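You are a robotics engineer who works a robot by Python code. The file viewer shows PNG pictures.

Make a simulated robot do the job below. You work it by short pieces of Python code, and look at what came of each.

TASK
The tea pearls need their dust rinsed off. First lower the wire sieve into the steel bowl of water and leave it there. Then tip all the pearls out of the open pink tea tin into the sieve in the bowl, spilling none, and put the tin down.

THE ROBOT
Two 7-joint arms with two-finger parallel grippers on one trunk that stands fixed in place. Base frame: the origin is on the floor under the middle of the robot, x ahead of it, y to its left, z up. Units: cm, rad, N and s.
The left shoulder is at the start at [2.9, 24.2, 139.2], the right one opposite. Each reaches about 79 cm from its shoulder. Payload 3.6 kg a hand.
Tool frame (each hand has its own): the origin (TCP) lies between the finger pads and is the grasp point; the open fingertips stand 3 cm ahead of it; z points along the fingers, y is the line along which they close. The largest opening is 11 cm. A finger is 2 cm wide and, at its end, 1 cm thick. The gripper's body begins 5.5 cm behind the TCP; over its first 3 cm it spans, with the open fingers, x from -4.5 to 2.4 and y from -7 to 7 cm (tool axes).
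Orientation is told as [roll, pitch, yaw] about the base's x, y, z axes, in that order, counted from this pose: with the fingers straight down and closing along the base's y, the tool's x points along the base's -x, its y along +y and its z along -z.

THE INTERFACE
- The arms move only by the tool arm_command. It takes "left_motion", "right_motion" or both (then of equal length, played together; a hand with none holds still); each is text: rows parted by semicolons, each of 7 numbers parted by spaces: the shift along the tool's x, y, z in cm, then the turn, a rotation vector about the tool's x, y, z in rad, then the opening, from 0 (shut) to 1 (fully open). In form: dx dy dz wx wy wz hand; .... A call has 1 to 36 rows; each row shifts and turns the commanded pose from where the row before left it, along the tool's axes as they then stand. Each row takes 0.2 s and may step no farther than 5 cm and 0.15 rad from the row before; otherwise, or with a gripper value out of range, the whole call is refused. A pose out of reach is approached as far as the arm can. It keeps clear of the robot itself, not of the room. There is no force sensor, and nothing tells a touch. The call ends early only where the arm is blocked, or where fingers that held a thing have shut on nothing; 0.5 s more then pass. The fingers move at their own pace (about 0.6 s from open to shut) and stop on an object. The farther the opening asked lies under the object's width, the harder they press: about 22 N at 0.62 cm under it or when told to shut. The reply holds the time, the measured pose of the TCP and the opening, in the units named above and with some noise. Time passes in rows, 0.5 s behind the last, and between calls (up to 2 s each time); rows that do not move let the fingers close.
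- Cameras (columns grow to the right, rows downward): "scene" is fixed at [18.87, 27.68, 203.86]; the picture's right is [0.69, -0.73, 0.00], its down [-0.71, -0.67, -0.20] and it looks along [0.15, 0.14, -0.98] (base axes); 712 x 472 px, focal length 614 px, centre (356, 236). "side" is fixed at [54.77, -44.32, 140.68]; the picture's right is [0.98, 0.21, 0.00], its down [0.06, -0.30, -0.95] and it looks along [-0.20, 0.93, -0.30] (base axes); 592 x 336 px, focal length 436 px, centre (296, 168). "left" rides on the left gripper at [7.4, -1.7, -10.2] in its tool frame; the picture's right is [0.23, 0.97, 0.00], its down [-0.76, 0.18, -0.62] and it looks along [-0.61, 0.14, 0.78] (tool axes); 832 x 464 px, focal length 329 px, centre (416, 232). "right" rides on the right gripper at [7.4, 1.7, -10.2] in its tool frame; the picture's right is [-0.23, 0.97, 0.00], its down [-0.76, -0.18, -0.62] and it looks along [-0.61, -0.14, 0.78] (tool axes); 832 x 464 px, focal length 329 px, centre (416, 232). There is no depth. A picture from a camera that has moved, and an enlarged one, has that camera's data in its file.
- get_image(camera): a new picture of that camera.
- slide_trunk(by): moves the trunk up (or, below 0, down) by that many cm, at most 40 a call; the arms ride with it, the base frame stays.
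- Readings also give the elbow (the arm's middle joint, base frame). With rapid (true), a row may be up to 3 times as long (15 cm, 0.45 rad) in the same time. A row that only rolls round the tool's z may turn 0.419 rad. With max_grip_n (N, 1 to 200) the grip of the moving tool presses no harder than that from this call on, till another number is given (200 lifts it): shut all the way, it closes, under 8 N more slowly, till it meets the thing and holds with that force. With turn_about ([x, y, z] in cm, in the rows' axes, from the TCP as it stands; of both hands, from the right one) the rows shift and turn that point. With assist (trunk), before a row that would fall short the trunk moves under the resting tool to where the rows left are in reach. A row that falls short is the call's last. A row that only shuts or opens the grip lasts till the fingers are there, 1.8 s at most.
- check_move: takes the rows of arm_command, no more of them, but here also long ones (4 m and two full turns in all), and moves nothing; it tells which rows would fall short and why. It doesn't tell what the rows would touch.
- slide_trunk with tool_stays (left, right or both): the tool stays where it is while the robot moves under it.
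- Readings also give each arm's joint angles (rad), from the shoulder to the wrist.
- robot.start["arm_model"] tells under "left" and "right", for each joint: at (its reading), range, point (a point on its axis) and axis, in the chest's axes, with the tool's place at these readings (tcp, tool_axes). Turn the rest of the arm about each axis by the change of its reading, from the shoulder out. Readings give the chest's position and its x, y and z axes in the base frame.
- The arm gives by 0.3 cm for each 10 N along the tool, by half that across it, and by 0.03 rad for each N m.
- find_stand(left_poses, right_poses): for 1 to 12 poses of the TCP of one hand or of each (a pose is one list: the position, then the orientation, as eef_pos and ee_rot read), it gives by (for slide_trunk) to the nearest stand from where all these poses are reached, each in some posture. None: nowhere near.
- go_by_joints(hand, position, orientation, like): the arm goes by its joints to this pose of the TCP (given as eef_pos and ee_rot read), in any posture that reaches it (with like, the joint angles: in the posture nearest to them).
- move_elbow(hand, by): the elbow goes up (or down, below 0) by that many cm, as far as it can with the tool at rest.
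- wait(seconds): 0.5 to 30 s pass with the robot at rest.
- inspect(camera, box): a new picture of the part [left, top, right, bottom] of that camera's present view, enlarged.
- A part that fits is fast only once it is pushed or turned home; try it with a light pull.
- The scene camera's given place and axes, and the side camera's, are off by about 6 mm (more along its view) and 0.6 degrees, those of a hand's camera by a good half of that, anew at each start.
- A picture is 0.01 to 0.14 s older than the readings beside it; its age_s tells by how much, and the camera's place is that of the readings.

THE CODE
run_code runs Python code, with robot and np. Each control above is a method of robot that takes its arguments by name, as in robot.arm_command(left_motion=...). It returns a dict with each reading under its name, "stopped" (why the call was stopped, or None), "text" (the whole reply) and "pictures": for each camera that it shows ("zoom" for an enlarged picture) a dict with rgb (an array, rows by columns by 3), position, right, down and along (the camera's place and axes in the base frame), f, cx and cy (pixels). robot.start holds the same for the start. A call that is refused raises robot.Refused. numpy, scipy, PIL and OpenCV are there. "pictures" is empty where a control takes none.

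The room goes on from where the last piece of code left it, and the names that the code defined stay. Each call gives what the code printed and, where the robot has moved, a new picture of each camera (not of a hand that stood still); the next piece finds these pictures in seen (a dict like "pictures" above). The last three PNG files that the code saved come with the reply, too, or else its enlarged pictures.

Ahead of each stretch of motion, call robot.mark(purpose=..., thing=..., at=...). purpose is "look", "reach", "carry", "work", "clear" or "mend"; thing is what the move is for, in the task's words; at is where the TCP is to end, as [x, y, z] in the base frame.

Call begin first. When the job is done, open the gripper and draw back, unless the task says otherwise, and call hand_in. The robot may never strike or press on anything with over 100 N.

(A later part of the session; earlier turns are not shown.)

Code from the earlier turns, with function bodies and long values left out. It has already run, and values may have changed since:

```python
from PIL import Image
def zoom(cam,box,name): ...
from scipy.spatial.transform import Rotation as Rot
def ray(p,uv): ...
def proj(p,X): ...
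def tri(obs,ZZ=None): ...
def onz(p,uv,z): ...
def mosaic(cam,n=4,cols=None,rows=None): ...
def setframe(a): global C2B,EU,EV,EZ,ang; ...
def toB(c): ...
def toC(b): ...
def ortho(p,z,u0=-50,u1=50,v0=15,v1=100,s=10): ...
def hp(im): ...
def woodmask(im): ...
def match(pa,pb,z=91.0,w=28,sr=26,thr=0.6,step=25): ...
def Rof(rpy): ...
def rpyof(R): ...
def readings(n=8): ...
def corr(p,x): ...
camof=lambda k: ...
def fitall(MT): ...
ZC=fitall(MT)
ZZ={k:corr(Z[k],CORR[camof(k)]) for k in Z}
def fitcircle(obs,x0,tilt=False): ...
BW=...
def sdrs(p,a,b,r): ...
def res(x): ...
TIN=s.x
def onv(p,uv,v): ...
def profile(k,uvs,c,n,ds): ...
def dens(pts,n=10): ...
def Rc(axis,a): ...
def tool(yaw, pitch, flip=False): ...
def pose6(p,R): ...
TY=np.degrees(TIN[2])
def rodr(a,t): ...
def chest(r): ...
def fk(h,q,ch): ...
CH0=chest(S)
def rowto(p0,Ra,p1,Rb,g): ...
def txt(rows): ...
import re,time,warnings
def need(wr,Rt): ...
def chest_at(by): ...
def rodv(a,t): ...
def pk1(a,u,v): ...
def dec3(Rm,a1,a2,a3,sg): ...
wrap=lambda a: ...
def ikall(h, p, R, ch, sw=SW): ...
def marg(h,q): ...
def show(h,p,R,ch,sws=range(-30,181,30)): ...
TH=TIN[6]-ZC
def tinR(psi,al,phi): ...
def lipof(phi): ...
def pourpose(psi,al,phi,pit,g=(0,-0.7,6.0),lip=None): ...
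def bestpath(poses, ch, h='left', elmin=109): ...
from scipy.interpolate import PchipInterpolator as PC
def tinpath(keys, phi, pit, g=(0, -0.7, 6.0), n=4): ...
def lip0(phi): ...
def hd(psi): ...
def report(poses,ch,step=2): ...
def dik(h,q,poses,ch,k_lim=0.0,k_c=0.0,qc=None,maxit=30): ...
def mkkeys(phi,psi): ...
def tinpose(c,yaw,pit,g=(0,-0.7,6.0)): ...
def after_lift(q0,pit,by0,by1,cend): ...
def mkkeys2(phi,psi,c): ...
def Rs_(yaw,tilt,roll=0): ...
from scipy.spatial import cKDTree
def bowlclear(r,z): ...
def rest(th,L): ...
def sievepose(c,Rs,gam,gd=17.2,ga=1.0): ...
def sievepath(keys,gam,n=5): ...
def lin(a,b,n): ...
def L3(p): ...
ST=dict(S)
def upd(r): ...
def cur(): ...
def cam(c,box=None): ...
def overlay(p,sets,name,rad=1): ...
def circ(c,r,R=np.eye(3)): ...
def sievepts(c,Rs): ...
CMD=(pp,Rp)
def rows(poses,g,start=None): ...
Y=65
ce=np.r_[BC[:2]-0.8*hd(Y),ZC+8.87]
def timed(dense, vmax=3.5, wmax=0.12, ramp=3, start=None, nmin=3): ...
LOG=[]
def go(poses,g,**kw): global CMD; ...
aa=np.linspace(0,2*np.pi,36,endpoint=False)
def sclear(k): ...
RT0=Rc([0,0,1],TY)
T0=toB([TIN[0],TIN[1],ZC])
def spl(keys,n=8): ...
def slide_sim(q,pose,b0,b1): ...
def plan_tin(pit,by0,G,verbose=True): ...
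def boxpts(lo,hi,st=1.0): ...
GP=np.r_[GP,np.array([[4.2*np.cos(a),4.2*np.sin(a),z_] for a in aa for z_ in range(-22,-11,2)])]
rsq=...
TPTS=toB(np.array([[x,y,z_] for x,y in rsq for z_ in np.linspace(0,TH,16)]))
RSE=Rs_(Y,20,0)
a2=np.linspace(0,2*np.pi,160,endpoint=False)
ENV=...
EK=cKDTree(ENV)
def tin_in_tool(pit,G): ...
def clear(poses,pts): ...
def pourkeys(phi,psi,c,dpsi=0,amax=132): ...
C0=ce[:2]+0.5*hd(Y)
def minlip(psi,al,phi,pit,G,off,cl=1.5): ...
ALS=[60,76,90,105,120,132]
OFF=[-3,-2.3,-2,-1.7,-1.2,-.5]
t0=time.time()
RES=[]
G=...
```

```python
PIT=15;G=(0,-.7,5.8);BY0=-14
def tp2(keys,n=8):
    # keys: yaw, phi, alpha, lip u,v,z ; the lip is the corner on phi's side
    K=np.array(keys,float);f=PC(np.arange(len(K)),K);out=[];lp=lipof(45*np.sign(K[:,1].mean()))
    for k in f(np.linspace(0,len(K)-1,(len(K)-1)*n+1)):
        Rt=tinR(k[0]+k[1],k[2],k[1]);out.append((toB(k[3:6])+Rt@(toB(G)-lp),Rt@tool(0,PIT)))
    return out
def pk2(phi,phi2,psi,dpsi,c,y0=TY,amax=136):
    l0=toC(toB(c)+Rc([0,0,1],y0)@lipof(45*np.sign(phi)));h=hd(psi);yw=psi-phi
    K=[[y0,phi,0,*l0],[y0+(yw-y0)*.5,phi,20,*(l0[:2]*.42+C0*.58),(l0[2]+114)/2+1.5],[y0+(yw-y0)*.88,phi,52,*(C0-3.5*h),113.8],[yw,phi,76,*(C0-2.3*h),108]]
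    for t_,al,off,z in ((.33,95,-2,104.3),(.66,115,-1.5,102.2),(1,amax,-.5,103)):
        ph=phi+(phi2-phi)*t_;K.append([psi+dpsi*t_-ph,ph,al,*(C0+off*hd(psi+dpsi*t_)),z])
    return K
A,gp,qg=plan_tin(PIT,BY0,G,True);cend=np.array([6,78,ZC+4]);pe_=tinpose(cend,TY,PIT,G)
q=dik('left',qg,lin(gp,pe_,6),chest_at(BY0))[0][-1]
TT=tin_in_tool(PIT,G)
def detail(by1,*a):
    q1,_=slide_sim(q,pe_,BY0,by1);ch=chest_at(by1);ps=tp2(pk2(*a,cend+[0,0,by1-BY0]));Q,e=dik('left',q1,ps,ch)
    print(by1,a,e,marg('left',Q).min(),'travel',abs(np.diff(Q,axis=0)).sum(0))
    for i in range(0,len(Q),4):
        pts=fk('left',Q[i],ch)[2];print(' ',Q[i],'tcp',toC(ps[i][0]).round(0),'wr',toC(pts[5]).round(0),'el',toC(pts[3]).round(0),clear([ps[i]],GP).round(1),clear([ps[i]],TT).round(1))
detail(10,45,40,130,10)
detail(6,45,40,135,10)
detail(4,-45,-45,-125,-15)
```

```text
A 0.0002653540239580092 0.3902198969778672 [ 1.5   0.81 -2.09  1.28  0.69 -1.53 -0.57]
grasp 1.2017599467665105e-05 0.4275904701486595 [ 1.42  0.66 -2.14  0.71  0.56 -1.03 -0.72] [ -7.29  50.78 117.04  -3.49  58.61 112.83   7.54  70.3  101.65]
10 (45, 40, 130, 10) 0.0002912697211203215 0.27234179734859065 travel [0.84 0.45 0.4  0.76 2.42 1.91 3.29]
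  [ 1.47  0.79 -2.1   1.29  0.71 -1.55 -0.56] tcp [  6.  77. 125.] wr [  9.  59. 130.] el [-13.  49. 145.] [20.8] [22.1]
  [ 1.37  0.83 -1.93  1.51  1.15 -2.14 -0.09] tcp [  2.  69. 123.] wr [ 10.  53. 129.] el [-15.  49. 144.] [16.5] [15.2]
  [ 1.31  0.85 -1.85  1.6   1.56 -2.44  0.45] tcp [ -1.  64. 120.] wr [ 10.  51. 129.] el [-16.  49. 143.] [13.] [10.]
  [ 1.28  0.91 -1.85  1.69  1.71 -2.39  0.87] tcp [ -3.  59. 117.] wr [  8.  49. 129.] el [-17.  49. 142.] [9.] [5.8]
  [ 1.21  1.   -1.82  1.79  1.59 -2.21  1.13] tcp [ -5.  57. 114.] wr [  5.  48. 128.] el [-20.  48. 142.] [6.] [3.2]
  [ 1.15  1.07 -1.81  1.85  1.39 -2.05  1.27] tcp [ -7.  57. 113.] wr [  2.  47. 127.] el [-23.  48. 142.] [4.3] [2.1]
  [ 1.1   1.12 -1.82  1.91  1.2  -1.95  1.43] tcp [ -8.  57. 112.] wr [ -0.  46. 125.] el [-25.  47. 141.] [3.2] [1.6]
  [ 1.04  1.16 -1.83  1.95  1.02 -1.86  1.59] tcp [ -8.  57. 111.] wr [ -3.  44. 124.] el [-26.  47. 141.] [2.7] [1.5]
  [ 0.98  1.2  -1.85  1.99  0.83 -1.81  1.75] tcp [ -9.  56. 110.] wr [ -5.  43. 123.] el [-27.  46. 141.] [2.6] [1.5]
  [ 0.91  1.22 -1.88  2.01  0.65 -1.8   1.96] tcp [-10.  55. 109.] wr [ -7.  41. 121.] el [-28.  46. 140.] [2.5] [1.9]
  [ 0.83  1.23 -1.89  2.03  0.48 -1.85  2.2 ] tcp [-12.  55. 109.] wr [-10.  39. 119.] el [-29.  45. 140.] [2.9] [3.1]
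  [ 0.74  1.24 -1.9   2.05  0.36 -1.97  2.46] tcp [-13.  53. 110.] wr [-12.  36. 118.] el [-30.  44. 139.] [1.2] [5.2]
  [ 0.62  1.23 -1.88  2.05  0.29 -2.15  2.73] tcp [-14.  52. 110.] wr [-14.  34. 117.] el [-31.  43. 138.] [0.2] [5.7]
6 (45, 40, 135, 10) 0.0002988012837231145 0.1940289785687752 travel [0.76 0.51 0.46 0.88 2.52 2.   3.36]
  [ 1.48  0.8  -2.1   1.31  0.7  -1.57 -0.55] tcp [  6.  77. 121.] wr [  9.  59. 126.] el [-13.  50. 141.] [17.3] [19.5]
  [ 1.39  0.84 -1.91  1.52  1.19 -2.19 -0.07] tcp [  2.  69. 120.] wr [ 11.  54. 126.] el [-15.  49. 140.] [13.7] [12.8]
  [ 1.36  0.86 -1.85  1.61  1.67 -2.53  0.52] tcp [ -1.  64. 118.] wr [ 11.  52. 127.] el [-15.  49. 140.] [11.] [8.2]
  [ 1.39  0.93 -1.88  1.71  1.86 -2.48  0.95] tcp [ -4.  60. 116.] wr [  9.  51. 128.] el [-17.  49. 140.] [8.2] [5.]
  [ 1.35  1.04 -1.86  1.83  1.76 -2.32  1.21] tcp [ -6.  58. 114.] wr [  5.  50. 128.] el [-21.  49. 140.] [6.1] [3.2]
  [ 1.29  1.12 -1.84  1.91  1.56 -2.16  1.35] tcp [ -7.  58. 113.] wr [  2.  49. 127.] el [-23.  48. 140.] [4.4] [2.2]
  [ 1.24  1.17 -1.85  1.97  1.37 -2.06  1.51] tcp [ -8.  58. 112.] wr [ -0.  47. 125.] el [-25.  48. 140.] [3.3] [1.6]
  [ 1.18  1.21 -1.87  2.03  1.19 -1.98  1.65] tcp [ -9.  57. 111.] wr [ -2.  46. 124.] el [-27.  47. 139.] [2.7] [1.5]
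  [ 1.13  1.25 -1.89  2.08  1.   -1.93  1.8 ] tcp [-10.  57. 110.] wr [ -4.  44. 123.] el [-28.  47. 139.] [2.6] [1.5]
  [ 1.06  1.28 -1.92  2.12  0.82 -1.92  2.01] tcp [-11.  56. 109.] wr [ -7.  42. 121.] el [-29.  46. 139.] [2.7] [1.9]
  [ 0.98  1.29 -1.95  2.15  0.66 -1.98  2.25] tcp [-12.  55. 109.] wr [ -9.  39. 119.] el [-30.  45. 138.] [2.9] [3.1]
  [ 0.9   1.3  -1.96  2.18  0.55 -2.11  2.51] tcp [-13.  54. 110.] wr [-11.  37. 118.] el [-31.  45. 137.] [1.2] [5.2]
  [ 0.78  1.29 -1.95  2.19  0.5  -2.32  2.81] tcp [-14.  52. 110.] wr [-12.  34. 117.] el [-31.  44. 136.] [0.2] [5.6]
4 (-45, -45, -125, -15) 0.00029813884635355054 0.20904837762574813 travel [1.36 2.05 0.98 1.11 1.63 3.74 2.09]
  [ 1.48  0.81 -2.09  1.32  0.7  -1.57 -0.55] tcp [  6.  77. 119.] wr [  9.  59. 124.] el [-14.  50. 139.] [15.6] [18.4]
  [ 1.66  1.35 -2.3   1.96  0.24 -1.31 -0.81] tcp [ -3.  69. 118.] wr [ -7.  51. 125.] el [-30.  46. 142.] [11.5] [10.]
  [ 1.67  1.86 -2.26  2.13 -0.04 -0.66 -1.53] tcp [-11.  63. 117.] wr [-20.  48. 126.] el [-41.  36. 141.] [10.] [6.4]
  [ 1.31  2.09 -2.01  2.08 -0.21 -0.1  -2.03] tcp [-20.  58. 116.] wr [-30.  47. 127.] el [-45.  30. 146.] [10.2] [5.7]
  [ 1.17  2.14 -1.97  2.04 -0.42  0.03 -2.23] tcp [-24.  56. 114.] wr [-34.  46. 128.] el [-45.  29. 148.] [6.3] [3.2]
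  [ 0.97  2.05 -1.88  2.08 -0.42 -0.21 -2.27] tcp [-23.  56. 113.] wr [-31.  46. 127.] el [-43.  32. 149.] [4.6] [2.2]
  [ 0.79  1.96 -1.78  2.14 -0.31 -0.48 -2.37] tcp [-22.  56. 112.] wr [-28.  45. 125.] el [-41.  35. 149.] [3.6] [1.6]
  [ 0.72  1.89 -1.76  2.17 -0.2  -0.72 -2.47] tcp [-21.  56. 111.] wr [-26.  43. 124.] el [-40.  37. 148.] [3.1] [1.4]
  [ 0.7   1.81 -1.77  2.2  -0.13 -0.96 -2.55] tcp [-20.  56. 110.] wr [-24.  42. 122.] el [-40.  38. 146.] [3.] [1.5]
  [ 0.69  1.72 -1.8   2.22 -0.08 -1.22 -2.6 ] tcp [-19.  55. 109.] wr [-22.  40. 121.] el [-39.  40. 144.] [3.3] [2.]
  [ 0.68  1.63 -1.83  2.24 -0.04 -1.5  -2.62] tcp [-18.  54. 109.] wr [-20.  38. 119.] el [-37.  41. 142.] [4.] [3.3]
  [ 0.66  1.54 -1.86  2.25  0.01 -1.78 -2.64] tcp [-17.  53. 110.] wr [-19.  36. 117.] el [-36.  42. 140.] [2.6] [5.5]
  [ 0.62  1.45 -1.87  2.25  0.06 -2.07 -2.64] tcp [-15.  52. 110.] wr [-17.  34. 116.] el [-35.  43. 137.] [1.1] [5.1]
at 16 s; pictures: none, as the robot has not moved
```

```python
cend=np.array([6.3,71,ZC+2.5]);YE=13;pe_=tinpose(cend,YE,PIT,G)
def armpts(q,ch):
    pts=fk('left',q,ch)[2];return np.r_[np.linspace(pts[1],pts[3],12),np.linspace(pts[3],pts[4],5),np.linspace(pts[4],pts[5],12)]
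Qo=dik('left',qg,lin(gp,pe_,8),chest_at(BY0))[0];q=Qo[-1]
print('out: arm axis clearance',[round(EK.query(armpts(x,chest_at(BY0)))[0].min(),1) for x in Qo],clear(lin(gp,pe_,8),GP))
RES=[]
for by1 in (4,7,10):
    q1,_=slide_sim(q,pe_,BY0,by1);ch=chest_at(by1)
    for phi,phi2 in ((45,35),(42,28),(35,22)):
        for psi in (105,120,135):
            for dpsi in (-15,0,15):
                ps=tp2(pk2(phi,phi2,psi,dpsi,cend+[0,0,by1-BY0],YE,138));Q,e=dik('left',q1,ps,ch,maxit=12)
                if e<.003: RES.append((round(marg('left',Q).min(),2),by1,phi,phi2,psi,dpsi,round(abs(np.diff(Q,axis=0)).max(),2),round(abs(Q[:,5]).min(),2),clear(ps[-9::4],GP).round(1),Q[-1]))
for x in sorted(RES,key=lambda x:-x[0])[:45]:print(*x)
```

```text
out: arm axis clearance [np.float64(7.7), np.float64(7.5), np.float64(7.3), np.float64(7.1), np.float64(7.0), np.float64(6.9), np.float64(7.0), np.float64(7.0)] [10.05  9.22  8.6   8.24  7.72  6.6   5.72  5.11]
0.34 10 45 35 105 0 0.11 1.19 [2.3 1.6 0.4] [ 0.57  1.47 -1.97  1.92 -0.8  -1.37  2.61]
0.34 10 45 35 105 15 0.11 1.37 [2.5 1.6 0.3] [ 0.54  1.4  -1.91  2.   -0.42 -1.62  2.58]
0.34 10 42 28 105 15 0.12 1.17 [2.7 2.1 0.5] [ 0.55  1.47 -1.9   1.98 -0.6  -1.41  2.61]
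0.33 10 35 22 105 15 0.12 0.93 [2.9 2.6 0.8] [ 0.52  1.51 -1.86  1.94 -0.76 -1.24  2.68]
0.3 10 42 28 105 0 0.12 0.98 [2.5 2.2 0.6] [ 0.58  1.52 -1.94  1.88 -1.   -1.19  2.7 ]
0.28 7 45 35 105 0 0.12 1.16 [2.3 1.6 0.4] [ 0.68  1.57 -2.03  2.03 -0.83 -1.32  2.56]
0.28 7 45 35 105 15 0.12 1.37 [2.5 1.6 0.3] [ 0.64  1.49 -1.97  2.11 -0.42 -1.6   2.53]
0.28 7 42 28 105 0 0.12 0.94 [2.5 2.2 0.6] [ 0.72  1.62 -2.03  1.98 -1.03 -1.12  2.65]
0.28 7 42 28 105 15 0.12 1.16 [2.7 2.1 0.5] [ 0.67  1.56 -1.98  2.08 -0.61 -1.37  2.56]
0.28 7 35 22 105 15 0.12 0.92 [2.9 2.6 0.8] [ 0.7   1.61 -1.99  2.04 -0.77 -1.2   2.62]
0.28 10 45 35 120 -15 0.13 1.26 [2.4 1.6 0.4] [ 0.58  1.47 -1.97  1.92 -0.8  -1.37  2.61]
0.28 10 45 35 120 0 0.13 1.46 [2.6 1.6 0.3] [ 0.55  1.4  -1.92  2.   -0.42 -1.62  2.58]
0.28 10 45 35 120 15 0.13 1.62 [2.9 1.5 0.2] [ 0.53  1.32 -1.84  2.05 -0.03 -1.9   2.65]
0.28 10 42 28 120 -15 0.13 1.04 [2.6 2.1 0.6] [ 0.58  1.52 -1.94  1.88 -1.   -1.19  2.7 ]
0.28 10 42 28 120 0 0.13 1.25 [2.8 2.1 0.5] [ 0.55  1.47 -1.91  1.98 -0.6  -1.41  2.61]
0.28 10 42 28 120 15 0.13 1.43 [3.1 2.1 0.5] [ 0.53  1.39 -1.85  2.04 -0.22 -1.68  2.64]
0.28 10 35 22 120 0 0.14 1.02 [3.  2.6 0.8] [ 0.52  1.51 -1.86  1.94 -0.76 -1.24  2.68]
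0.28 10 35 22 120 15 0.14 1.2 [3.3 2.6 0.8] [ 0.5   1.45 -1.82  2.02 -0.38 -1.5   2.65]
0.27 7 45 35 105 -15 0.13 0.95 [2.1 1.7 0.4] [ 0.73  1.61 -2.06  1.91 -1.25 -1.12  2.71]
0.25 10 45 35 105 -15 0.12 1.0 [2.1 1.7 0.4] [ 0.62  1.51 -2.    1.8  -1.21 -1.2   2.75]
0.24 10 42 28 135 -15 0.15 1.32 [2.9 2.1 0.5] [ 0.58  1.46 -1.94  1.98 -0.6  -1.41  2.62]
0.24 10 42 28 135 0 0.15 1.51 [3.2 2.1 0.5] [ 0.57  1.39 -1.89  2.04 -0.21 -1.69  2.65]
0.24 10 35 22 135 -15 0.15 1.09 [3.1 2.6 0.8] [ 0.54  1.51 -1.88  1.94 -0.76 -1.25  2.68]
0.24 10 35 22 135 0 0.15 1.29 [3.4 2.5 0.8] [ 0.53  1.45 -1.85  2.02 -0.38 -1.5   2.66]
0.24 10 35 22 135 15 0.15 1.43 [3.8 2.5 0.7] [ 0.53  1.37 -1.8   2.07  0.   -1.8   2.74]
0.23 7 35 22 120 0 0.14 1.0 [3.  2.6 0.8] [ 0.68  1.61 -1.97  2.04 -0.77 -1.2   2.62]
0.23 7 35 22 120 15 0.14 1.21 [3.3 2.6 0.8] [ 0.64  1.54 -1.92  2.13 -0.37 -1.48  2.61]
0.23 10 45 35 135 -15 0.15 1.54 [2.7 1.6 0.3] [ 0.6   1.4  -1.97  2.   -0.41 -1.63  2.59]
0.23 10 45 35 135 0 0.15 1.71 [3.1 1.5 0.2] [ 0.58  1.31 -1.89  2.05 -0.02 -1.91  2.67]
0.23 10 42 28 135 15 0.15 1.64 [3.6 2.  0.4] [ 0.57  1.3  -1.82  2.07  0.18 -1.99  2.77]
0.22 4 35 22 105 0 0.16 0.62 [2.7 2.6 0.9] [ 1.13  1.79 -2.27  2.02 -1.33 -0.79  2.71]
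0.22 4 35 22 105 15 0.13 0.88 [2.9 2.6 0.8] [ 0.94  1.73 -2.15  2.14 -0.81 -1.09  2.53]
0.22 7 45 35 120 -15 0.14 1.23 [2.4 1.6 0.4] [ 0.69  1.57 -2.03  2.03 -0.83 -1.32  2.56]
0.22 7 45 35 120 0 0.14 1.47 [2.6 1.6 0.3] [ 0.66  1.49 -1.99  2.11 -0.42 -1.6   2.53]
0.22 7 45 35 120 15 0.14 1.65 [2.9 1.5 0.2] [ 0.63  1.4  -1.91  2.16 -0.01 -1.92  2.62]
0.22 7 42 28 120 -15 0.14 1.0 [2.6 2.1 0.6] [ 0.71  1.62 -2.02  1.98 -1.02 -1.12  2.65]
0.22 7 42 28 120 0 0.14 1.24 [2.8 2.1 0.5] [ 0.67  1.56 -1.98  2.08 -0.61 -1.37  2.56]
0.22 7 42 28 120 15 0.14 1.44 [3.1 2.1 0.5] [ 0.65  1.48 -1.93  2.15 -0.21 -1.68  2.6 ]
0.22 7 35 22 105 0 0.15 0.71 [2.7 2.6 0.9] [ 0.77  1.65 -2.04  1.93 -1.22 -0.98  2.78]
0.22 7 35 22 120 -15 0.15 0.78 [2.8 2.6 0.9] [ 0.74  1.64 -2.01  1.93 -1.22 -0.98  2.78]
0.21 4 45 35 105 15 0.13 1.36 [2.5 1.6 0.3] [ 0.77  1.59 -2.05  2.22 -0.44 -1.55  2.47]
0.21 4 42 28 105 0 0.13 0.87 [2.5 2.2 0.6] [ 0.93  1.74 -2.15  2.08 -1.08 -1.    2.58]
0.21 4 42 28 105 15 0.13 1.13 [2.7 2.1 0.5] [ 0.83  1.67 -2.08  2.18 -0.63 -1.3   2.48]
0.2 4 45 35 105 0 0.13 1.11 [2.3 1.6 0.4] [ 0.82  1.68 -2.11  2.13 -0.86 -1.24  2.49]
0.19 4 45 35 105 -15 0.14 0.86 [2.1 1.7 0.4] [ 0.9   1.73 -2.14  2.   -1.33 -1.01  2.67]
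at 16 s; pictures: none, as the robot has not moved
```

```python
ps=timed(A[1:],vmax=3.8,wmax=.12,ramp=2);n=len(ps)
g=np.interp(np.arange(n),[0,2,n-3,n-1],[.45,.45,1,1])
print([toC(p) for p,R in ps[:5]])
c=robot.check_move(left_motion=txt(rows(ps,g)))['text'];print(c)
if 'every row' in c:
    robot.mark(purpose='reach',thing='pink tea tin',at=L3(gp[0]))
    r=go(ps,g)
    def tinpts(c,Rt): return c+toB(np.array([[x*k,y*k,z_] for x,y in rsq for z_,k in((0.08,1),(TH,.96))]))@Rt.T
    overlay(cam('left',[270,40,570,300]),[tinpts(T0,RT0)],'a.png',1)
    overlay(cam('scene',[210,160,460,340]),[sievepts(ce,RSE),circ(BW[:3],13)],'b.png',1)
    overlay(cam('side',[190,150,340,260]),[sievepts(ce,RSE),circ(BW[:3],13)],'c.png',1)
```

```text
[array([  1.25,  44.15, 107.7 ]), array([  1.86,  43.9 , 110.46]), array([  2.92,  44.17, 113.63]), array([  3.42,  47.37, 114.63]), array([  3.75,  50.85, 115.19])]
every row is in reach
stopped: None | t 19.4 tcpC [  6.4   78.59 114.64] z [-0.14  0.96 -0.26] y [ 0.99  0.15 -0.  ] open 11.01 q [1.489, 0.803, -2.079, 1.286, 0.689, -1.541, -0.578] el [-13.05  50.24 135.45] chest [0.95, -0.01, 139.28]
15 rows; err [ 0.09  0.03 -0.09] [-0.07  0.05 -0.06] model q [ 1.49  0.81 -2.07  1.29  0.68 -1.54 -0.58]
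at 19 s; pictures: scene, left, side, a.png, b.png, c.png
```

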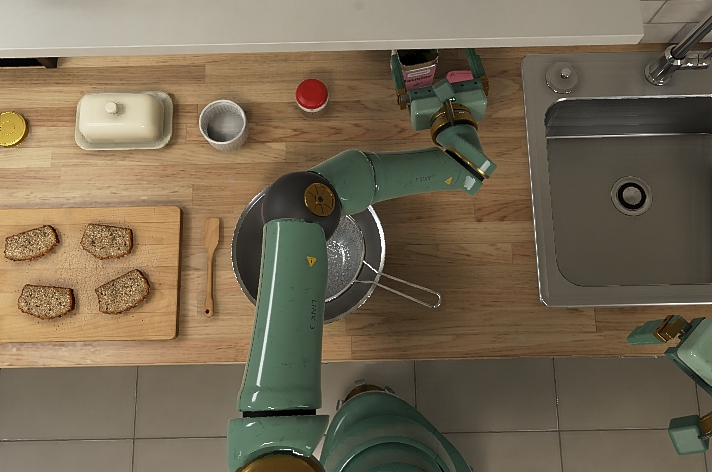

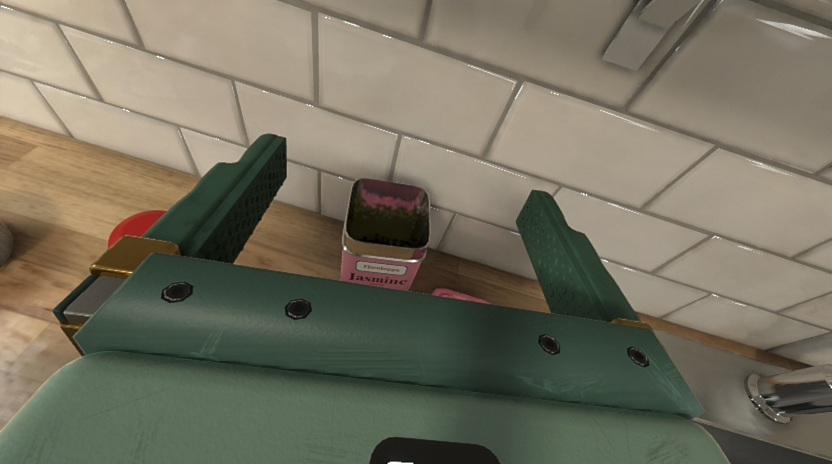

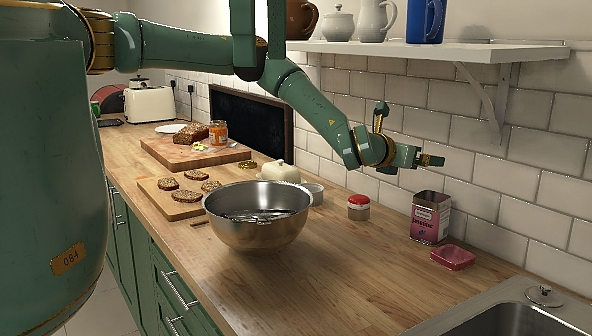

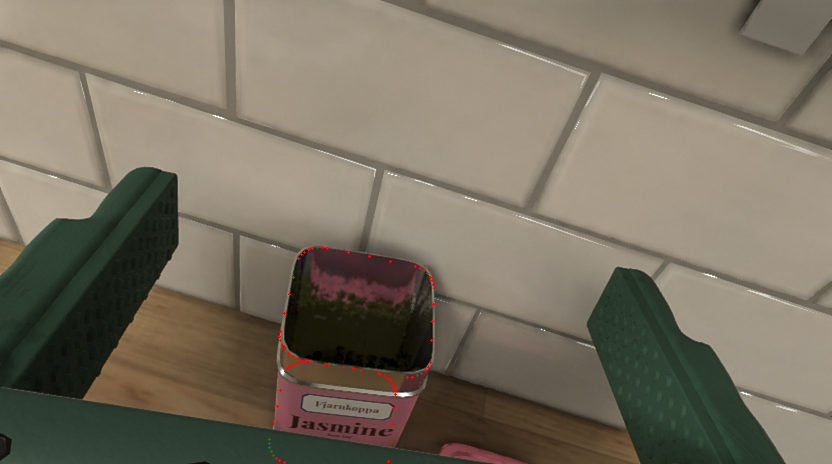

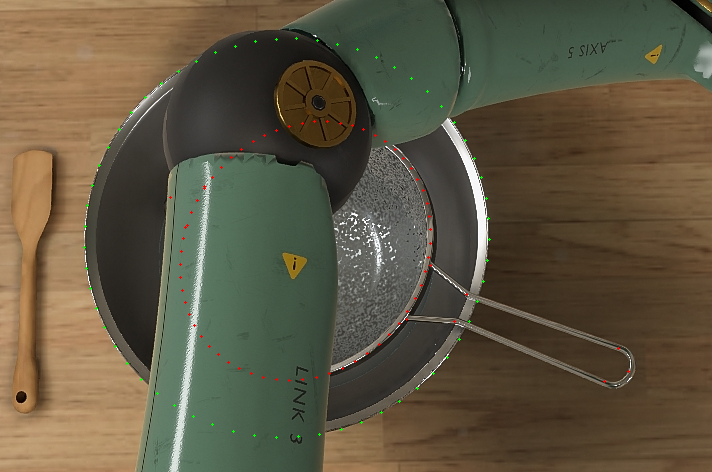

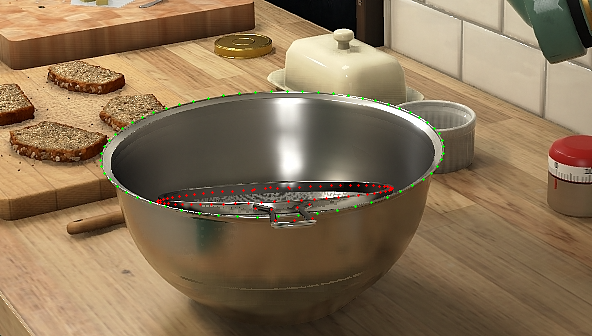

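```python
r=robot.slide_trunk(by=BY0);upd(r);print(r['text'])
CMD=(CMD[0]+[0,0,BY0],CMD[1]);p,R=cur();print(toC(p-CMD[0]),np.degrees(Rot.from_matrix(R@CMD[1].T).as_rotvec()),chest_at(BY0))
overlay(cam('left'),[tinpts(T0,RT0)],'a.png',1)
```

```text
stopped: None | t 21.7 tcpC [  6.29  78.71 100.82] z [-0.14  0.96 -0.26] y [ 0.99  0.15 -0.  ] open 11.01 q [1.049, 0.916, -1.257, 1.424, 0.382, -1.644, -0.883] el [-16.8   49.74 113.46] chest [3.47, -0.01, 125.19]
time_s: 21.7
left_eef_pos: [59.92, 51.42, 100.82]
left_ee_rot: [-0.001, 1.307, -2.207]
left_opening: 11.01
left_joint angles: [1.049, 0.916, -1.257, 1.424, 0.382, -1.644, -0.883]
left_elbow: [23.13, 47.13, 113.46]
right_eef_pos: [40.92, 2.4, 126.59]
right_ee_rot: [0.001, -0.002, 0.001]
right_opening: 11.01
right_joint angles: [2.29, 0.11, -1.702, 1.445, -1.587, 1.955, -2.477]
right_elbow: [31.26, -24.6, 142.74]
trunk travel left (down, up): [-36.6, 39.7]
chest position: [3.47, -0.01, 125.19]
chest axes: [[0.9954, 0.0, -0.0955], [0.0, 1.0, -0.0001], [0.0955, 0.0001, 0.9954]]
[-0.03  0.15  0.09] [-0.08  0.08 -0.06] (array([  3.67,  -0.1 , 125.19]), array([[ 0.99,  0.  ,  0.1 ],
       [ 0.  ,  1.  ,  0.  ],
       [-0.1 ,  0.  ,  0.99]]))
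at 22 s; pictures: scene, right, left, side, a.png
```

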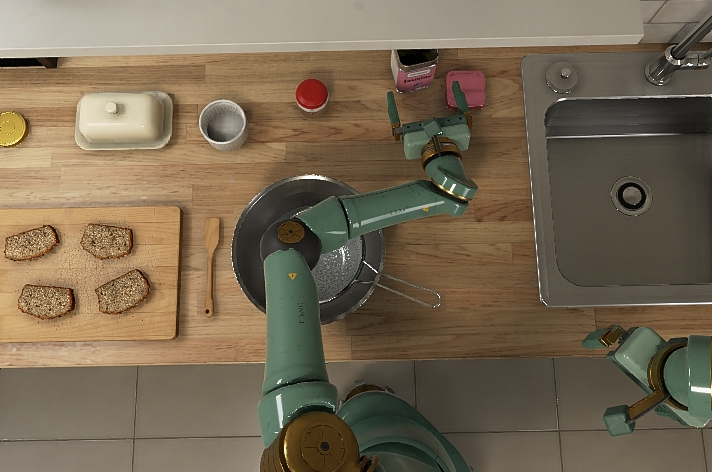

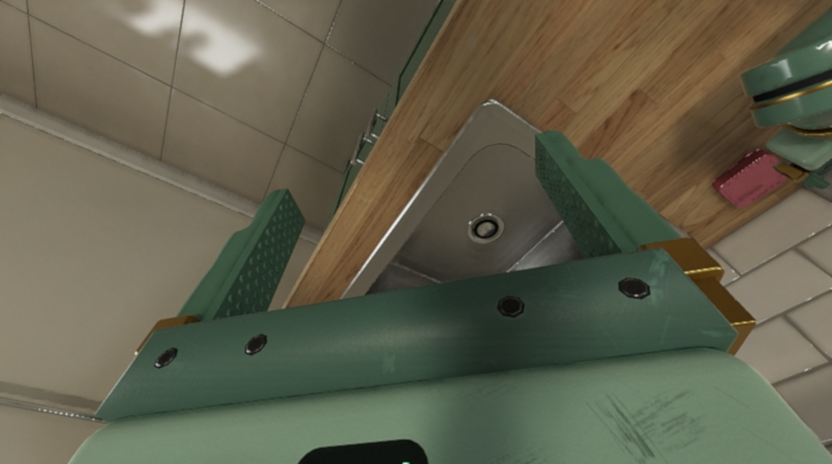

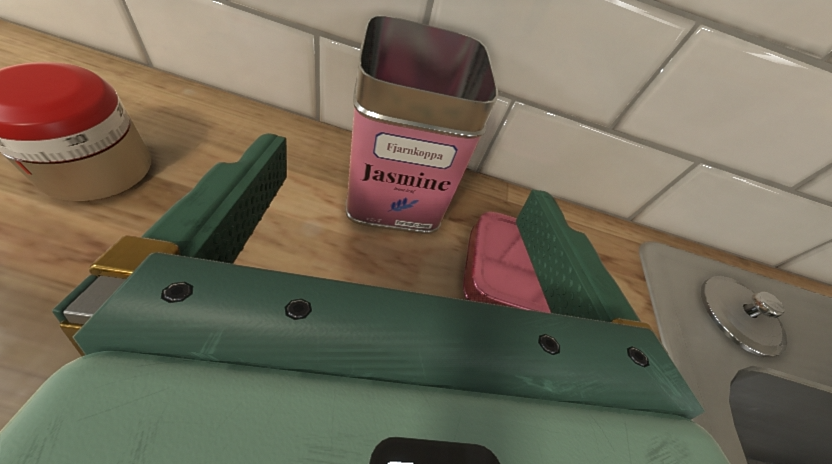

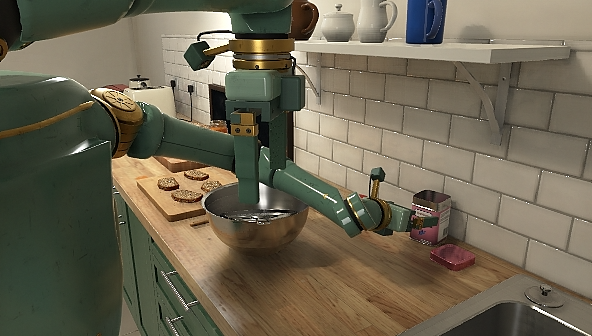

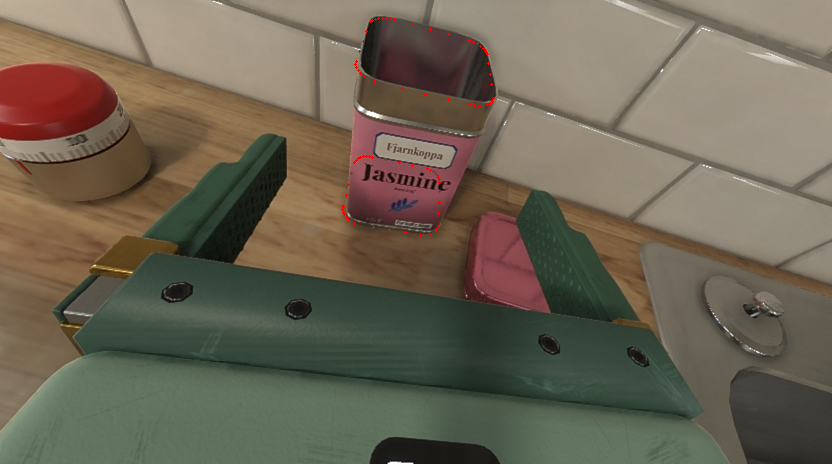

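```python
ch=chest(ST);q0=np.array(ST['left_joint angles'])
def armpts(q,ch):
    _,_,pts,ax=fk('left',q,ch);return np.r_[np.linspace(pts[1],pts[1]-ax[2]*30,16),pts[3:4],np.linspace(pts[5]+ax[4]*28,pts[5],28)]
def swivel(q,ch):
    p,R,pts,_=fk('left',q,ch);sw=np.radians(np.arange(0,180,1.));o=ikall('left',p,R,ch,sw);return np.degrees(sw[np.linalg.norm(o[1]-pts[3],axis=1).argmin()])
print('swivel',swivel(q0,ch),'now',EK.query(armpts(q0,ch))[0].min())
pth=lin(CMD,gp,5)+lin(gp,pe_,6)
for sw in (None,85,95,105):
    qq=q0 if sw is None else ikall('left',*CMD,ch,np.radians([sw]))[0][0,0]
    Q,e=dik('left',qq,pth,ch);print(sw,fk('left',qq,ch)[2][3,2].round(1),e,np.array([EK.query(armpts(x,ch))[0].min() for x in Q]),Q[4],Q[-1])
# which rule explains the trunk move?
qa=np.array(LOG[-1][3])
for sw in range(50,115,10): print(sw,ikall('left',*CMD,ch,np.radians([sw]))[0][0,0])
print(qa,q0)
```

```text
swivel 85.0 now 5.158971267335446
None 113.5 8.351864687173644e-05 [4.75 4.54 4.39 4.34 4.44 3.85 3.45 3.16 3.   2.87 2.67] [ 1.16  0.69 -1.39  0.69  0.17 -1.04 -1.  ] [ 0.87  0.88 -1.14  1.67  0.5  -2.08 -0.66]
85 113.4 8.349953421830258e-05 [4.73 4.52 4.36 4.32 4.42 3.82 3.42 3.14 2.97 2.84 2.64] [ 1.16  0.69 -1.39  0.69  0.17 -1.04 -1.  ] [ 0.87  0.88 -1.14  1.67  0.49 -2.08 -0.66]
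95 116.2 8.60040581451822e-05 [6.04 5.84 5.71 5.63 5.58 5.17 4.81 4.53 4.33 4.23 4.17] [ 1.25  0.69 -1.65  0.69  0.31 -1.05 -0.9 ] [ 1.07  0.92 -1.42  1.67  0.65 -2.11 -0.5 ]
105 118.9 9.228071388281762e-05 [7.32 7.14 7.02 6.9  6.73 6.48 6.17 5.89 5.73 5.67 5.65] [ 1.34  0.68 -1.91  0.7   0.45 -1.04 -0.81] [ 1.28  0.92 -1.72  1.67  0.78 -2.12 -0.36]
50 [ 0.63  0.66 -0.48  1.42 -0.04 -1.49 -1.35]
60 [ 0.71  0.76 -0.66  1.42  0.08 -1.55 -1.21]
70 [ 0.82  0.83 -0.88  1.42  0.2  -1.6  -1.08]
80 [ 0.96  0.89 -1.12  1.42  0.32 -1.63 -0.95]
90 [ 1.13  0.93 -1.39  1.42  0.43 -1.65 -0.82]
100 [ 1.31  0.93 -1.67  1.42  0.54 -1.65 -0.7 ]
110 [ 1.49  0.91 -1.95  1.42  0.64 -1.64 -0.58]
[ 1.49  0.8  -2.08  1.29  0.69 -1.54 -0.58] [ 1.05  0.92 -1.26  1.42  0.38 -1.64 -0.88]
at 22 s; pictures: none, as the robot has not moved
```

```python
def tinspl(keys,n=8):
    K=np.array(keys,float);f=PC(np.arange(len(K)),K);return [tinpose(k[:3],k[3],PIT,G) for k in f(np.linspace(0,len(K)-1,(len(K)-1)*n+1))]
OUT=[[TIN[0],TIN[1],ZC,TY],[TIN[0]+.2,TIN[1]-2,ZC+3.5,TY],[6.5,71,ZC+6,13]]
pth=lin(CMD,gp,5)+tinspl(OUT,4)[1:]
for sw in (110,115,120,125,130):
    qq=ikall('left',*CMD,ch,np.radians([sw]))[0][0,0]
    Q,e=dik('left',qq,pth,ch);print(sw,fk('left',qq,ch)[2][3,2].round(1),e,np.array([EK.query(armpts(x,ch))[0].min() for x in Q]),Q[4],Q[-1])
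p=cam('side',[190,130,400,260]);overlay(p,[sievepts(ce,RSE),circ(BW[:3],13),armpts(q0,ch)],'a.png',1)
p=cam('scene',[220,140,500,340]);overlay(p,[sievepts(ce,RSE),circ(BW[:3],13),armpts(q0,ch)],'b.png',1);print(p['f']/96)
```

```text
110 120.2 9.676732718789629e-05 [7.91 7.76 7.64 7.51 7.26 7.88 8.4  8.84 9.18 9.28 9.11 8.92 8.96] [ 1.38  0.66 -2.03  0.7   0.51 -1.03 -0.76] [ 1.46  0.94 -1.85  1.74  0.91 -2.16 -0.33]
115 121.5 0.00010148943481873015 [8.5  8.35 8.22 8.07 7.75 8.38 8.93 9.37 9.72 9.83 9.64 9.49 9.51] [ 1.42  0.65 -2.15  0.7   0.57 -1.02 -0.72] [ 1.55  0.92 -1.99  1.74  0.96 -2.14 -0.27]
120 122.8 0.00010575303429004262 [ 9.01  8.87  8.75  8.57  8.2   8.84  9.4   9.87 10.21 10.33 10.16 10.01  9.67] [ 1.45  0.63 -2.26  0.7   0.63 -1.   -0.68] [ 1.65  0.89 -2.12  1.74  1.   -2.11 -0.22]
125 123.9 0.00010905171791741156 [ 9.51  9.37  9.24  9.03  8.6   9.26  9.83 10.3  10.66 10.78 10.61 10.5   9.79] [ 1.47  0.61 -2.36  0.7   0.69 -0.99 -0.65] [ 1.73  0.85 -2.24  1.74  1.05 -2.08 -0.17]
130 125.0 0.00011117246100940287 [ 9.95  9.81  9.67  9.45  8.95  9.63 10.21 10.69 11.06 11.19 11.04 10.94  9.87] [ 1.5   0.59 -2.45  0.7   0.74 -0.97 -0.62] [ 1.8   0.8  -2.36  1.74  1.09 -2.04 -0.13]
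15.104166666666666
at 22 s; pictures: a.png, b.png
```

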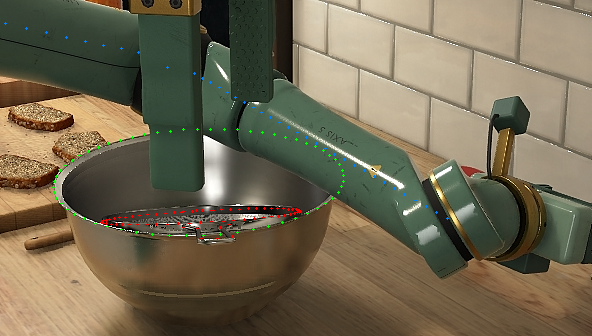

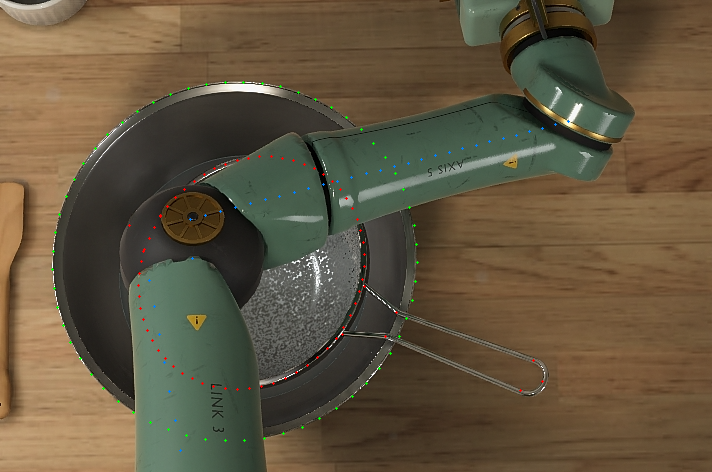

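```python
robot.mark(purpose='reach',thing='pink tea tin',at=L3(gp[0]))
r=robot.move_elbow(hand='left',by=8);upd(r);ch=chest(ST);p,R=cur();print(toC(p-CMD[0]))
c0=toC(CMD[0]);c1=toC(gp[0])
ps=timed(spl([[*c0,TY,PIT],[*((c0[:2]+c1[:2])/2),c1[2]+1.3,TY,PIT],[*c1,TY,PIT]])[1:],vmax=2.5,ramp=2)
Q,e=dik('left',ST['left_joint angles'],ps,ch);cl=min(EK.query(armpts(x,ch))[0].min() for x in Q)
c=robot.check_move(left_motion=txt(rows(ps,1)))['text'];print(c,cl)
if 'every row' in c and cl>6.5 and np.linalg.norm(p-CMD[0])<.5:
    n=len(ps);g=list(np.interp(np.arange(n),[0,n-3,n-1],[1,1,.86]))+[.72,.63,0]
    r=go(ps+[ps[-1]]*3,g)
    overlay(cam('side',[350,160,490,280]),[tinpts(T0,RT0)],'a.png',1)
```

```text
stopped: None | t 23.1 tcpC [  6.4   78.59 100.76] z [-0.14  0.96 -0.26] y [ 0.99  0.14 -0.  ] open 11.01 q [1.553, 0.89, -2.049, 1.428, 0.674, -1.63, -0.543] el [-13.85  51.98 120.81] chest [3.57, 0.09, 125.2]
[0.09 0.03 0.03]
every row is in reach 7.679989854047145
stopped: None | t 26.7 tcpC [ 4.86 88.52 96.53] z [-0.15  0.95 -0.26] y [ 0.99  0.15 -0.  ] open 7.47 q [1.4, 0.653, -2.087, 0.693, 0.552, -1.028, -0.75] el [ -7.12  50.48 116.45] chest [3.55, 0.13, 125.21]
10 rows; err [ 0.01  0.07 -0.2 ] [-0.14  0.15  0.15] model q [ 1.41  0.65 -2.12  0.71  0.56 -1.03 -0.72]
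at 27 s; pictures: scene, left, side, a.png
```

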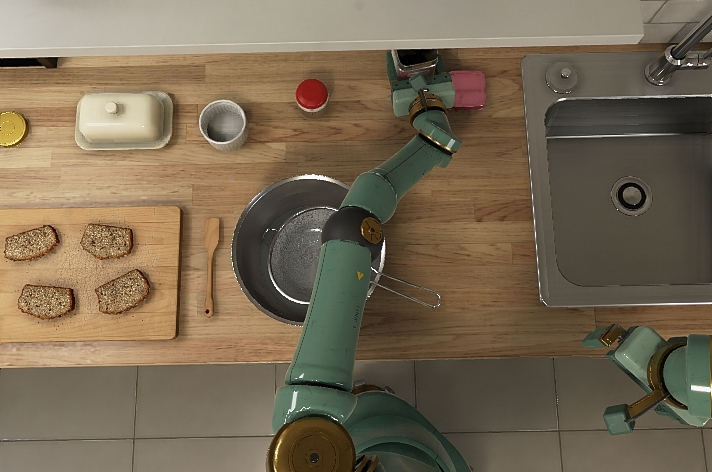

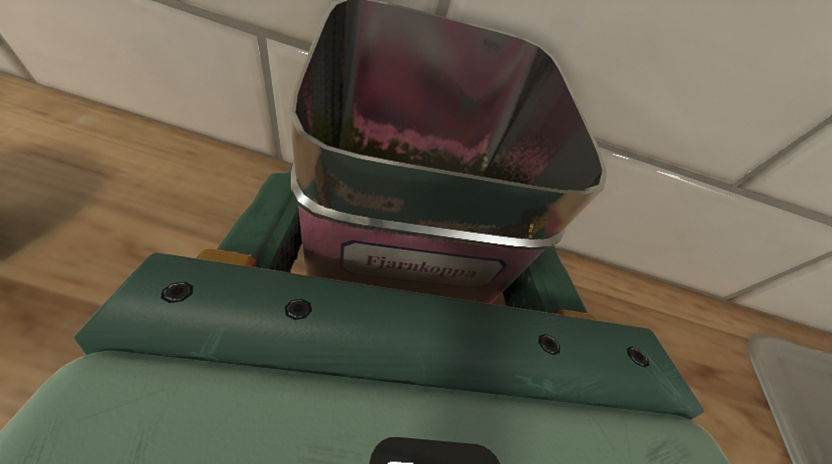

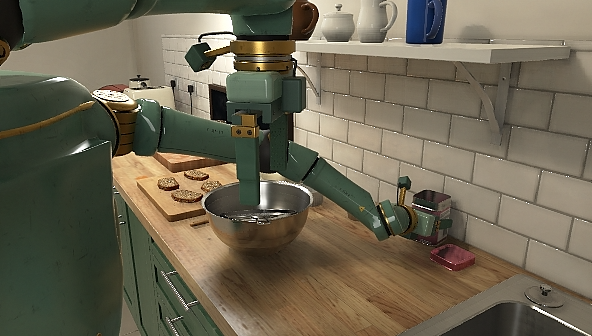

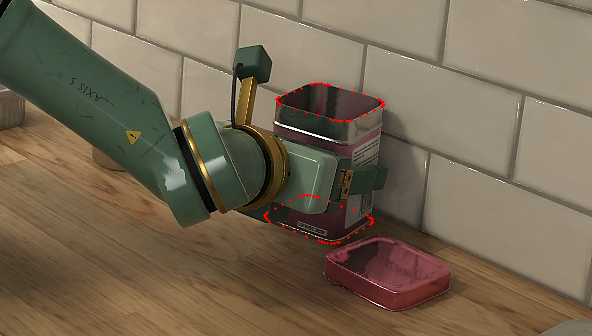

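```python
pS=cam('scene',[225,165,395,335]);Image.fromarray(pS['rgb']).save('before.png')
OUT=[[TIN[0],TIN[1],ZC,TY],[TIN[0]+.2,TIN[1]-2,ZC+4,TY],[4,70,ZC+14,20]]
ch=chest(ST);ps=timed(tinspl(OUT,12)[1:],vmax=2.8,ramp=3)
Q,e=dik('left',ST['left_joint angles'],ps,ch);cl=min(EK.query(armpts(x,ch))[0].min() for x in Q)
c=robot.check_move(left_motion=txt(rows(ps,0)))['text'];print(c,cl,clear(ps,GP).min(),Q[-1])
q=Q[-1]
for b in np.linspace(BY0,8,8): q=dik('left',q,ps[-1:],chest_at(b))[0][-1]
print(q,swivel(q,chest_at(8)))
if 'every row' in c and cl>6.5:
    robot.mark(purpose='carry',thing='pink tea tin',at=L3(toB([-6,57,114])))
    r=go(ps,0)
    if not r['stopped'] and ST['left_opening']>7:
        r=robot.slide_trunk(by=22,tool_stays='left');upd(r);print(r['text'])
        p,R=cur();print(toC(p-CMD[0]),np.degrees(Rot.from_matrix(R@CMD[1].T).as_rotvec()))
    def tinnow(pose=None):
        p,R=pose or CMD;Rt=R@tool(0,PIT).T;return p-Rt@toB(G),Rt
    overlay(cam('side',[260,100,460,260]),[tinpts(*tinnow())],'a.png',1)
```

```text
every row is in reach 8.004391834519481 6.1105275506751155 [ 1.64  1.01 -1.84  1.88  1.25 -2.47 -0.2 ]
[ 1.19  0.62 -2.06  1.19  0.89 -1.89 -0.16] 117.0
stopped: None | t 29.4 tcpC [  4.25  69.4  110.71] z [-0.33  0.91 -0.26] y [ 0.94  0.34 -0.  ] open 7.46 q [1.667, 1.007, -1.876, 1.881, 1.26, -2.463, -0.195] el [-17.45  52.06 124.26] chest [3.53, 0.02, 125.21]
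12 rows; err [ 0.01  0.06 -0.02] [ 0.04  0.06 -0.08] model q [ 1.64  1.01 -1.84  1.88  1.25 -2.47 -0.2 ]
stopped: None | t 33.3 tcpC [  4.23  69.37 110.62] z [-0.33  0.91 -0.26] y [ 0.94  0.34 -0.  ] open 7.47 q [1.216, 0.618, -2.108, 1.211, 0.927, -1.904, -0.127] el [ -9.19  47.43 136.24] chest [0.48, -0.08, 147.2]
time_s: 33.3
left_eef_pos: [51.88, 46.24, 110.62]
left_ee_rot: [-0.003, 1.31, -2.008]
left_opening: 7.47
left_joint angles: [1.216, 0.618, -2.108, 1.211, 0.927, -1.904, -0.127]
left_elbow: [26.9, 40.13, 136.24]
right_eef_pos: [41.08, 2.35, 148.4]
right_ee_rot: [0.001, -0.001, 0.001]
right_opening: 11.01
right_joint angles: [2.201, 0.068, -1.777, 1.316, -1.566, 1.944, -2.587]
right_elbow: [28.06, -23.58, 164.75]
trunk travel left (down, up): [-58.6, 17.7]
chest position: [0.48, -0.08, 147.2]
chest axes: [[1.0, 0.0, -0.0094], [0.0, 1.0, -0.0003], [0.0094, 0.0003, 1.0]]
[-0.01  0.02 -0.11] [ 0.07  0.02 -0.08]
at 33 s; pictures: scene, right, left, side, before.png, a.png
```

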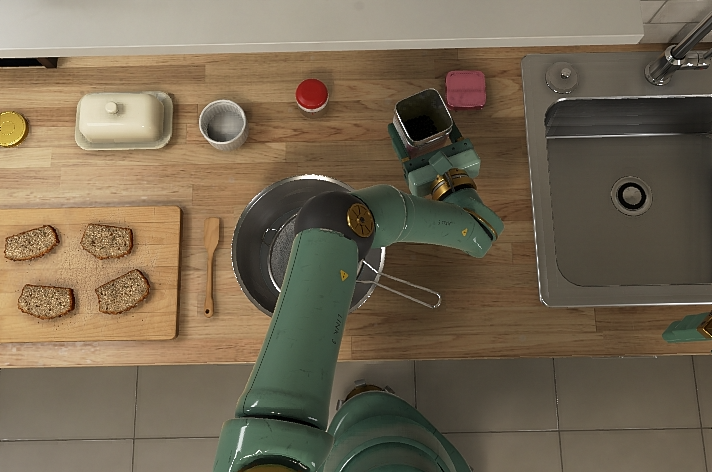

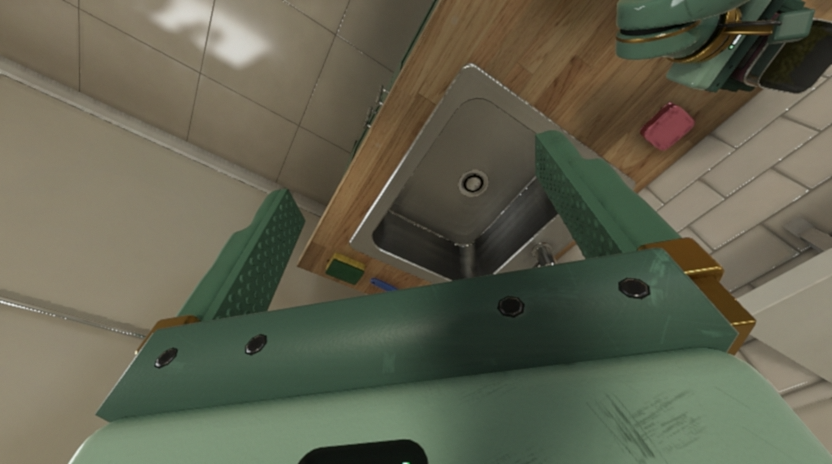

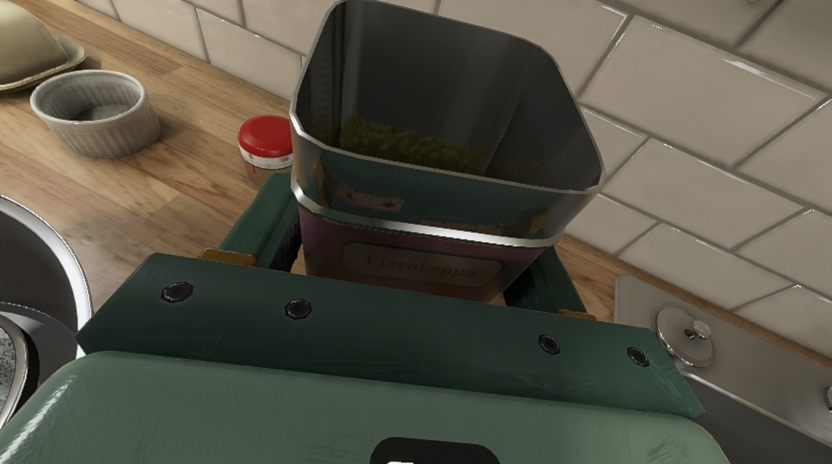

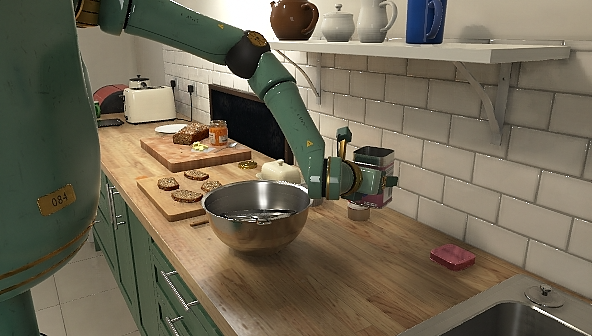

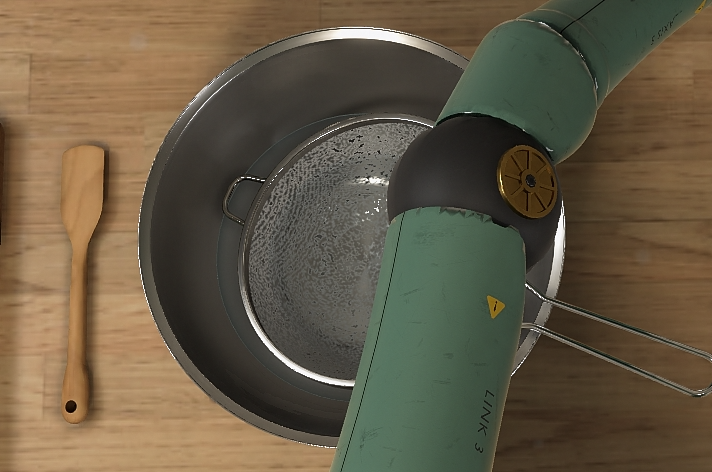

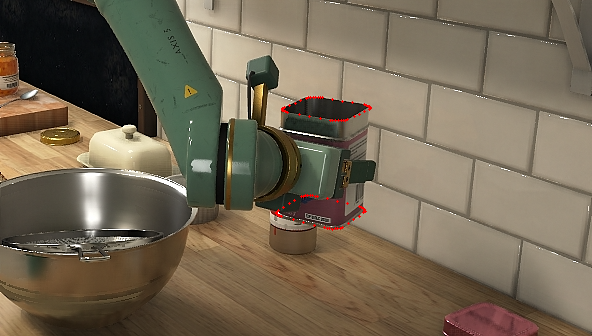

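```python
def boost(im,g=3,gam=.7): return (np.clip(im.astype(float)/255*g,0,1)**gam*255).astype('u1')
Image.fromarray(boost(cam('scene',[385,80,465,160])['rgb'])).save('a.png')
ch=chest(ST);c,Rt=tinnow();l0=toC(c+Rt@lipof(45));print(l0)
def mk(psi,dpsi,phi=42,phi2=28):
    h=hd(psi);yw=psi-phi
    K=[[20,phi,0,*l0],[20+(yw-20)*.45,phi,27,*(l0[:2]*.45+(C0-3*h)*.55),117.3],[20+(yw-20)*.88,phi,55,*(C0-3.2*h),112.9],[yw,phi,75,*(C0-2.2*h),108.3]]
    for t_,al,off,z in ((.25,90,-2,105.3),(.5,105,-1.8,103),(.75,120,-1.5,102.4),(1,138,-.8,104.7)):
        ph=phi+(phi2-phi)*t_**1.5;K.append([psi+dpsi*t_-ph,ph,al,*(C0+off*hd(psi+dpsi*t_)),z])
    return K
for psi,dpsi in ((118,10),(125,5),(132,0)):
    KP=mk(psi,dpsi);ps=tp2(KP,5);Q,e=dik('left',ST['left_joint angles'],ps,ch)
    print(psi,e,marg('left',Q).min(),Q.min(0),Q.max(0));print(clear(ps,GP).round(1));print(clear(ps,TT).round(1))
    print(robot.check_move(left_motion=txt(rows(ps[1:],0)))['text'])
overlay(pS,[sievepts(ce,RSE),toB(np.array([[*k[3:5],ZC+1.5] for k in KP[2:]]))],'b.png',2)
```

```text
[ -0.13  71.93 116.19]
118 1.6807283915348964e-05 0.35672322598535633 [ 0.71  0.62 -2.11  1.22 -0.39 -2.33 -0.13] [ 1.27  1.54 -1.79  2.16  1.58 -1.4   2.55]
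[6.1 6.4 6.9 7.2 6.9 7.  7.1 6.8 6.4 6.  5.6 5.1 4.7 4.2 3.8 3.5 3.3 3.1 2.9 2.8 2.7 2.5 2.3 2.2 2.2 2.3 2.5 2.7 2.9 3.2 3.2 2.8 2.5 2.3 2.2 2.1]
[8.9 7.7 6.9 6.1 5.2 4.8 4.5 3.9 3.4 3.1 2.8 2.6 2.3 2.1 1.8 1.7 1.7 1.6 1.6 1.6 1.6 1.6 1.6 1.6 1.7 2.  2.3 2.7 3.1 3.6 4.1 4.8 5.6 6.4 7.1 7.2]
every row is in reach
125 1.5632340908781248e-05 0.3528209889768168 [ 0.71  0.62 -2.11  1.22 -0.34 -2.35 -0.13] [ 1.27  1.53 -1.78  2.16  1.64 -1.47  2.56]
[6.1 6.4 7.  7.3 7.  7.1 7.1 6.7 6.3 5.9 5.6 5.1 4.7 4.2 3.8 3.5 3.3 3.1 2.9 2.8 2.8 2.7 2.5 2.4 2.4 2.4 2.6 2.8 3.  3.3 3.2 2.8 2.4 2.3 2.1 2.1]
[8.9 7.7 7.  6.2 5.4 4.9 4.6 4.  3.4 3.1 2.8 2.6 2.3 2.1 1.8 1.7 1.7 1.6 1.6 1.6 1.6 1.6 1.6 1.6 1.7 2.  2.3 2.7 3.1 3.6 4.1 4.8 5.7 6.4 7.1 7.2]
every row is in reach
132 1.5608013580276013e-05 0.34580737040737786 [ 0.72  0.62 -2.11  1.22 -0.29 -2.36 -0.13] [ 1.28  1.52 -1.77  2.17  1.7  -1.53  2.57]
[6.1 6.5 7.2 7.3 7.  7.1 7.1 6.7 6.3 5.9 5.6 5.2 4.7 4.2 3.9 3.5 3.3 3.1 2.9 2.8 2.8 2.7 2.7 2.6 2.5 2.6 2.8 2.9 3.1 3.4 3.2 2.7 2.4 2.2 2.1 2.1]
[8.9 7.8 7.1 6.3 5.5 5.1 4.6 4.  3.4 3.1 2.8 2.6 2.3 2.1 1.8 1.7 1.7 1.6 1.6 1.6 1.6 1.6 1.6 1.6 1.7 2.  2.3 2.7 3.1 3.6 4.1 4.8 5.7 6.5 7.1 7.2]
every row is in reach
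at 33 s; pictures: scene, side, a.png, b.png
```

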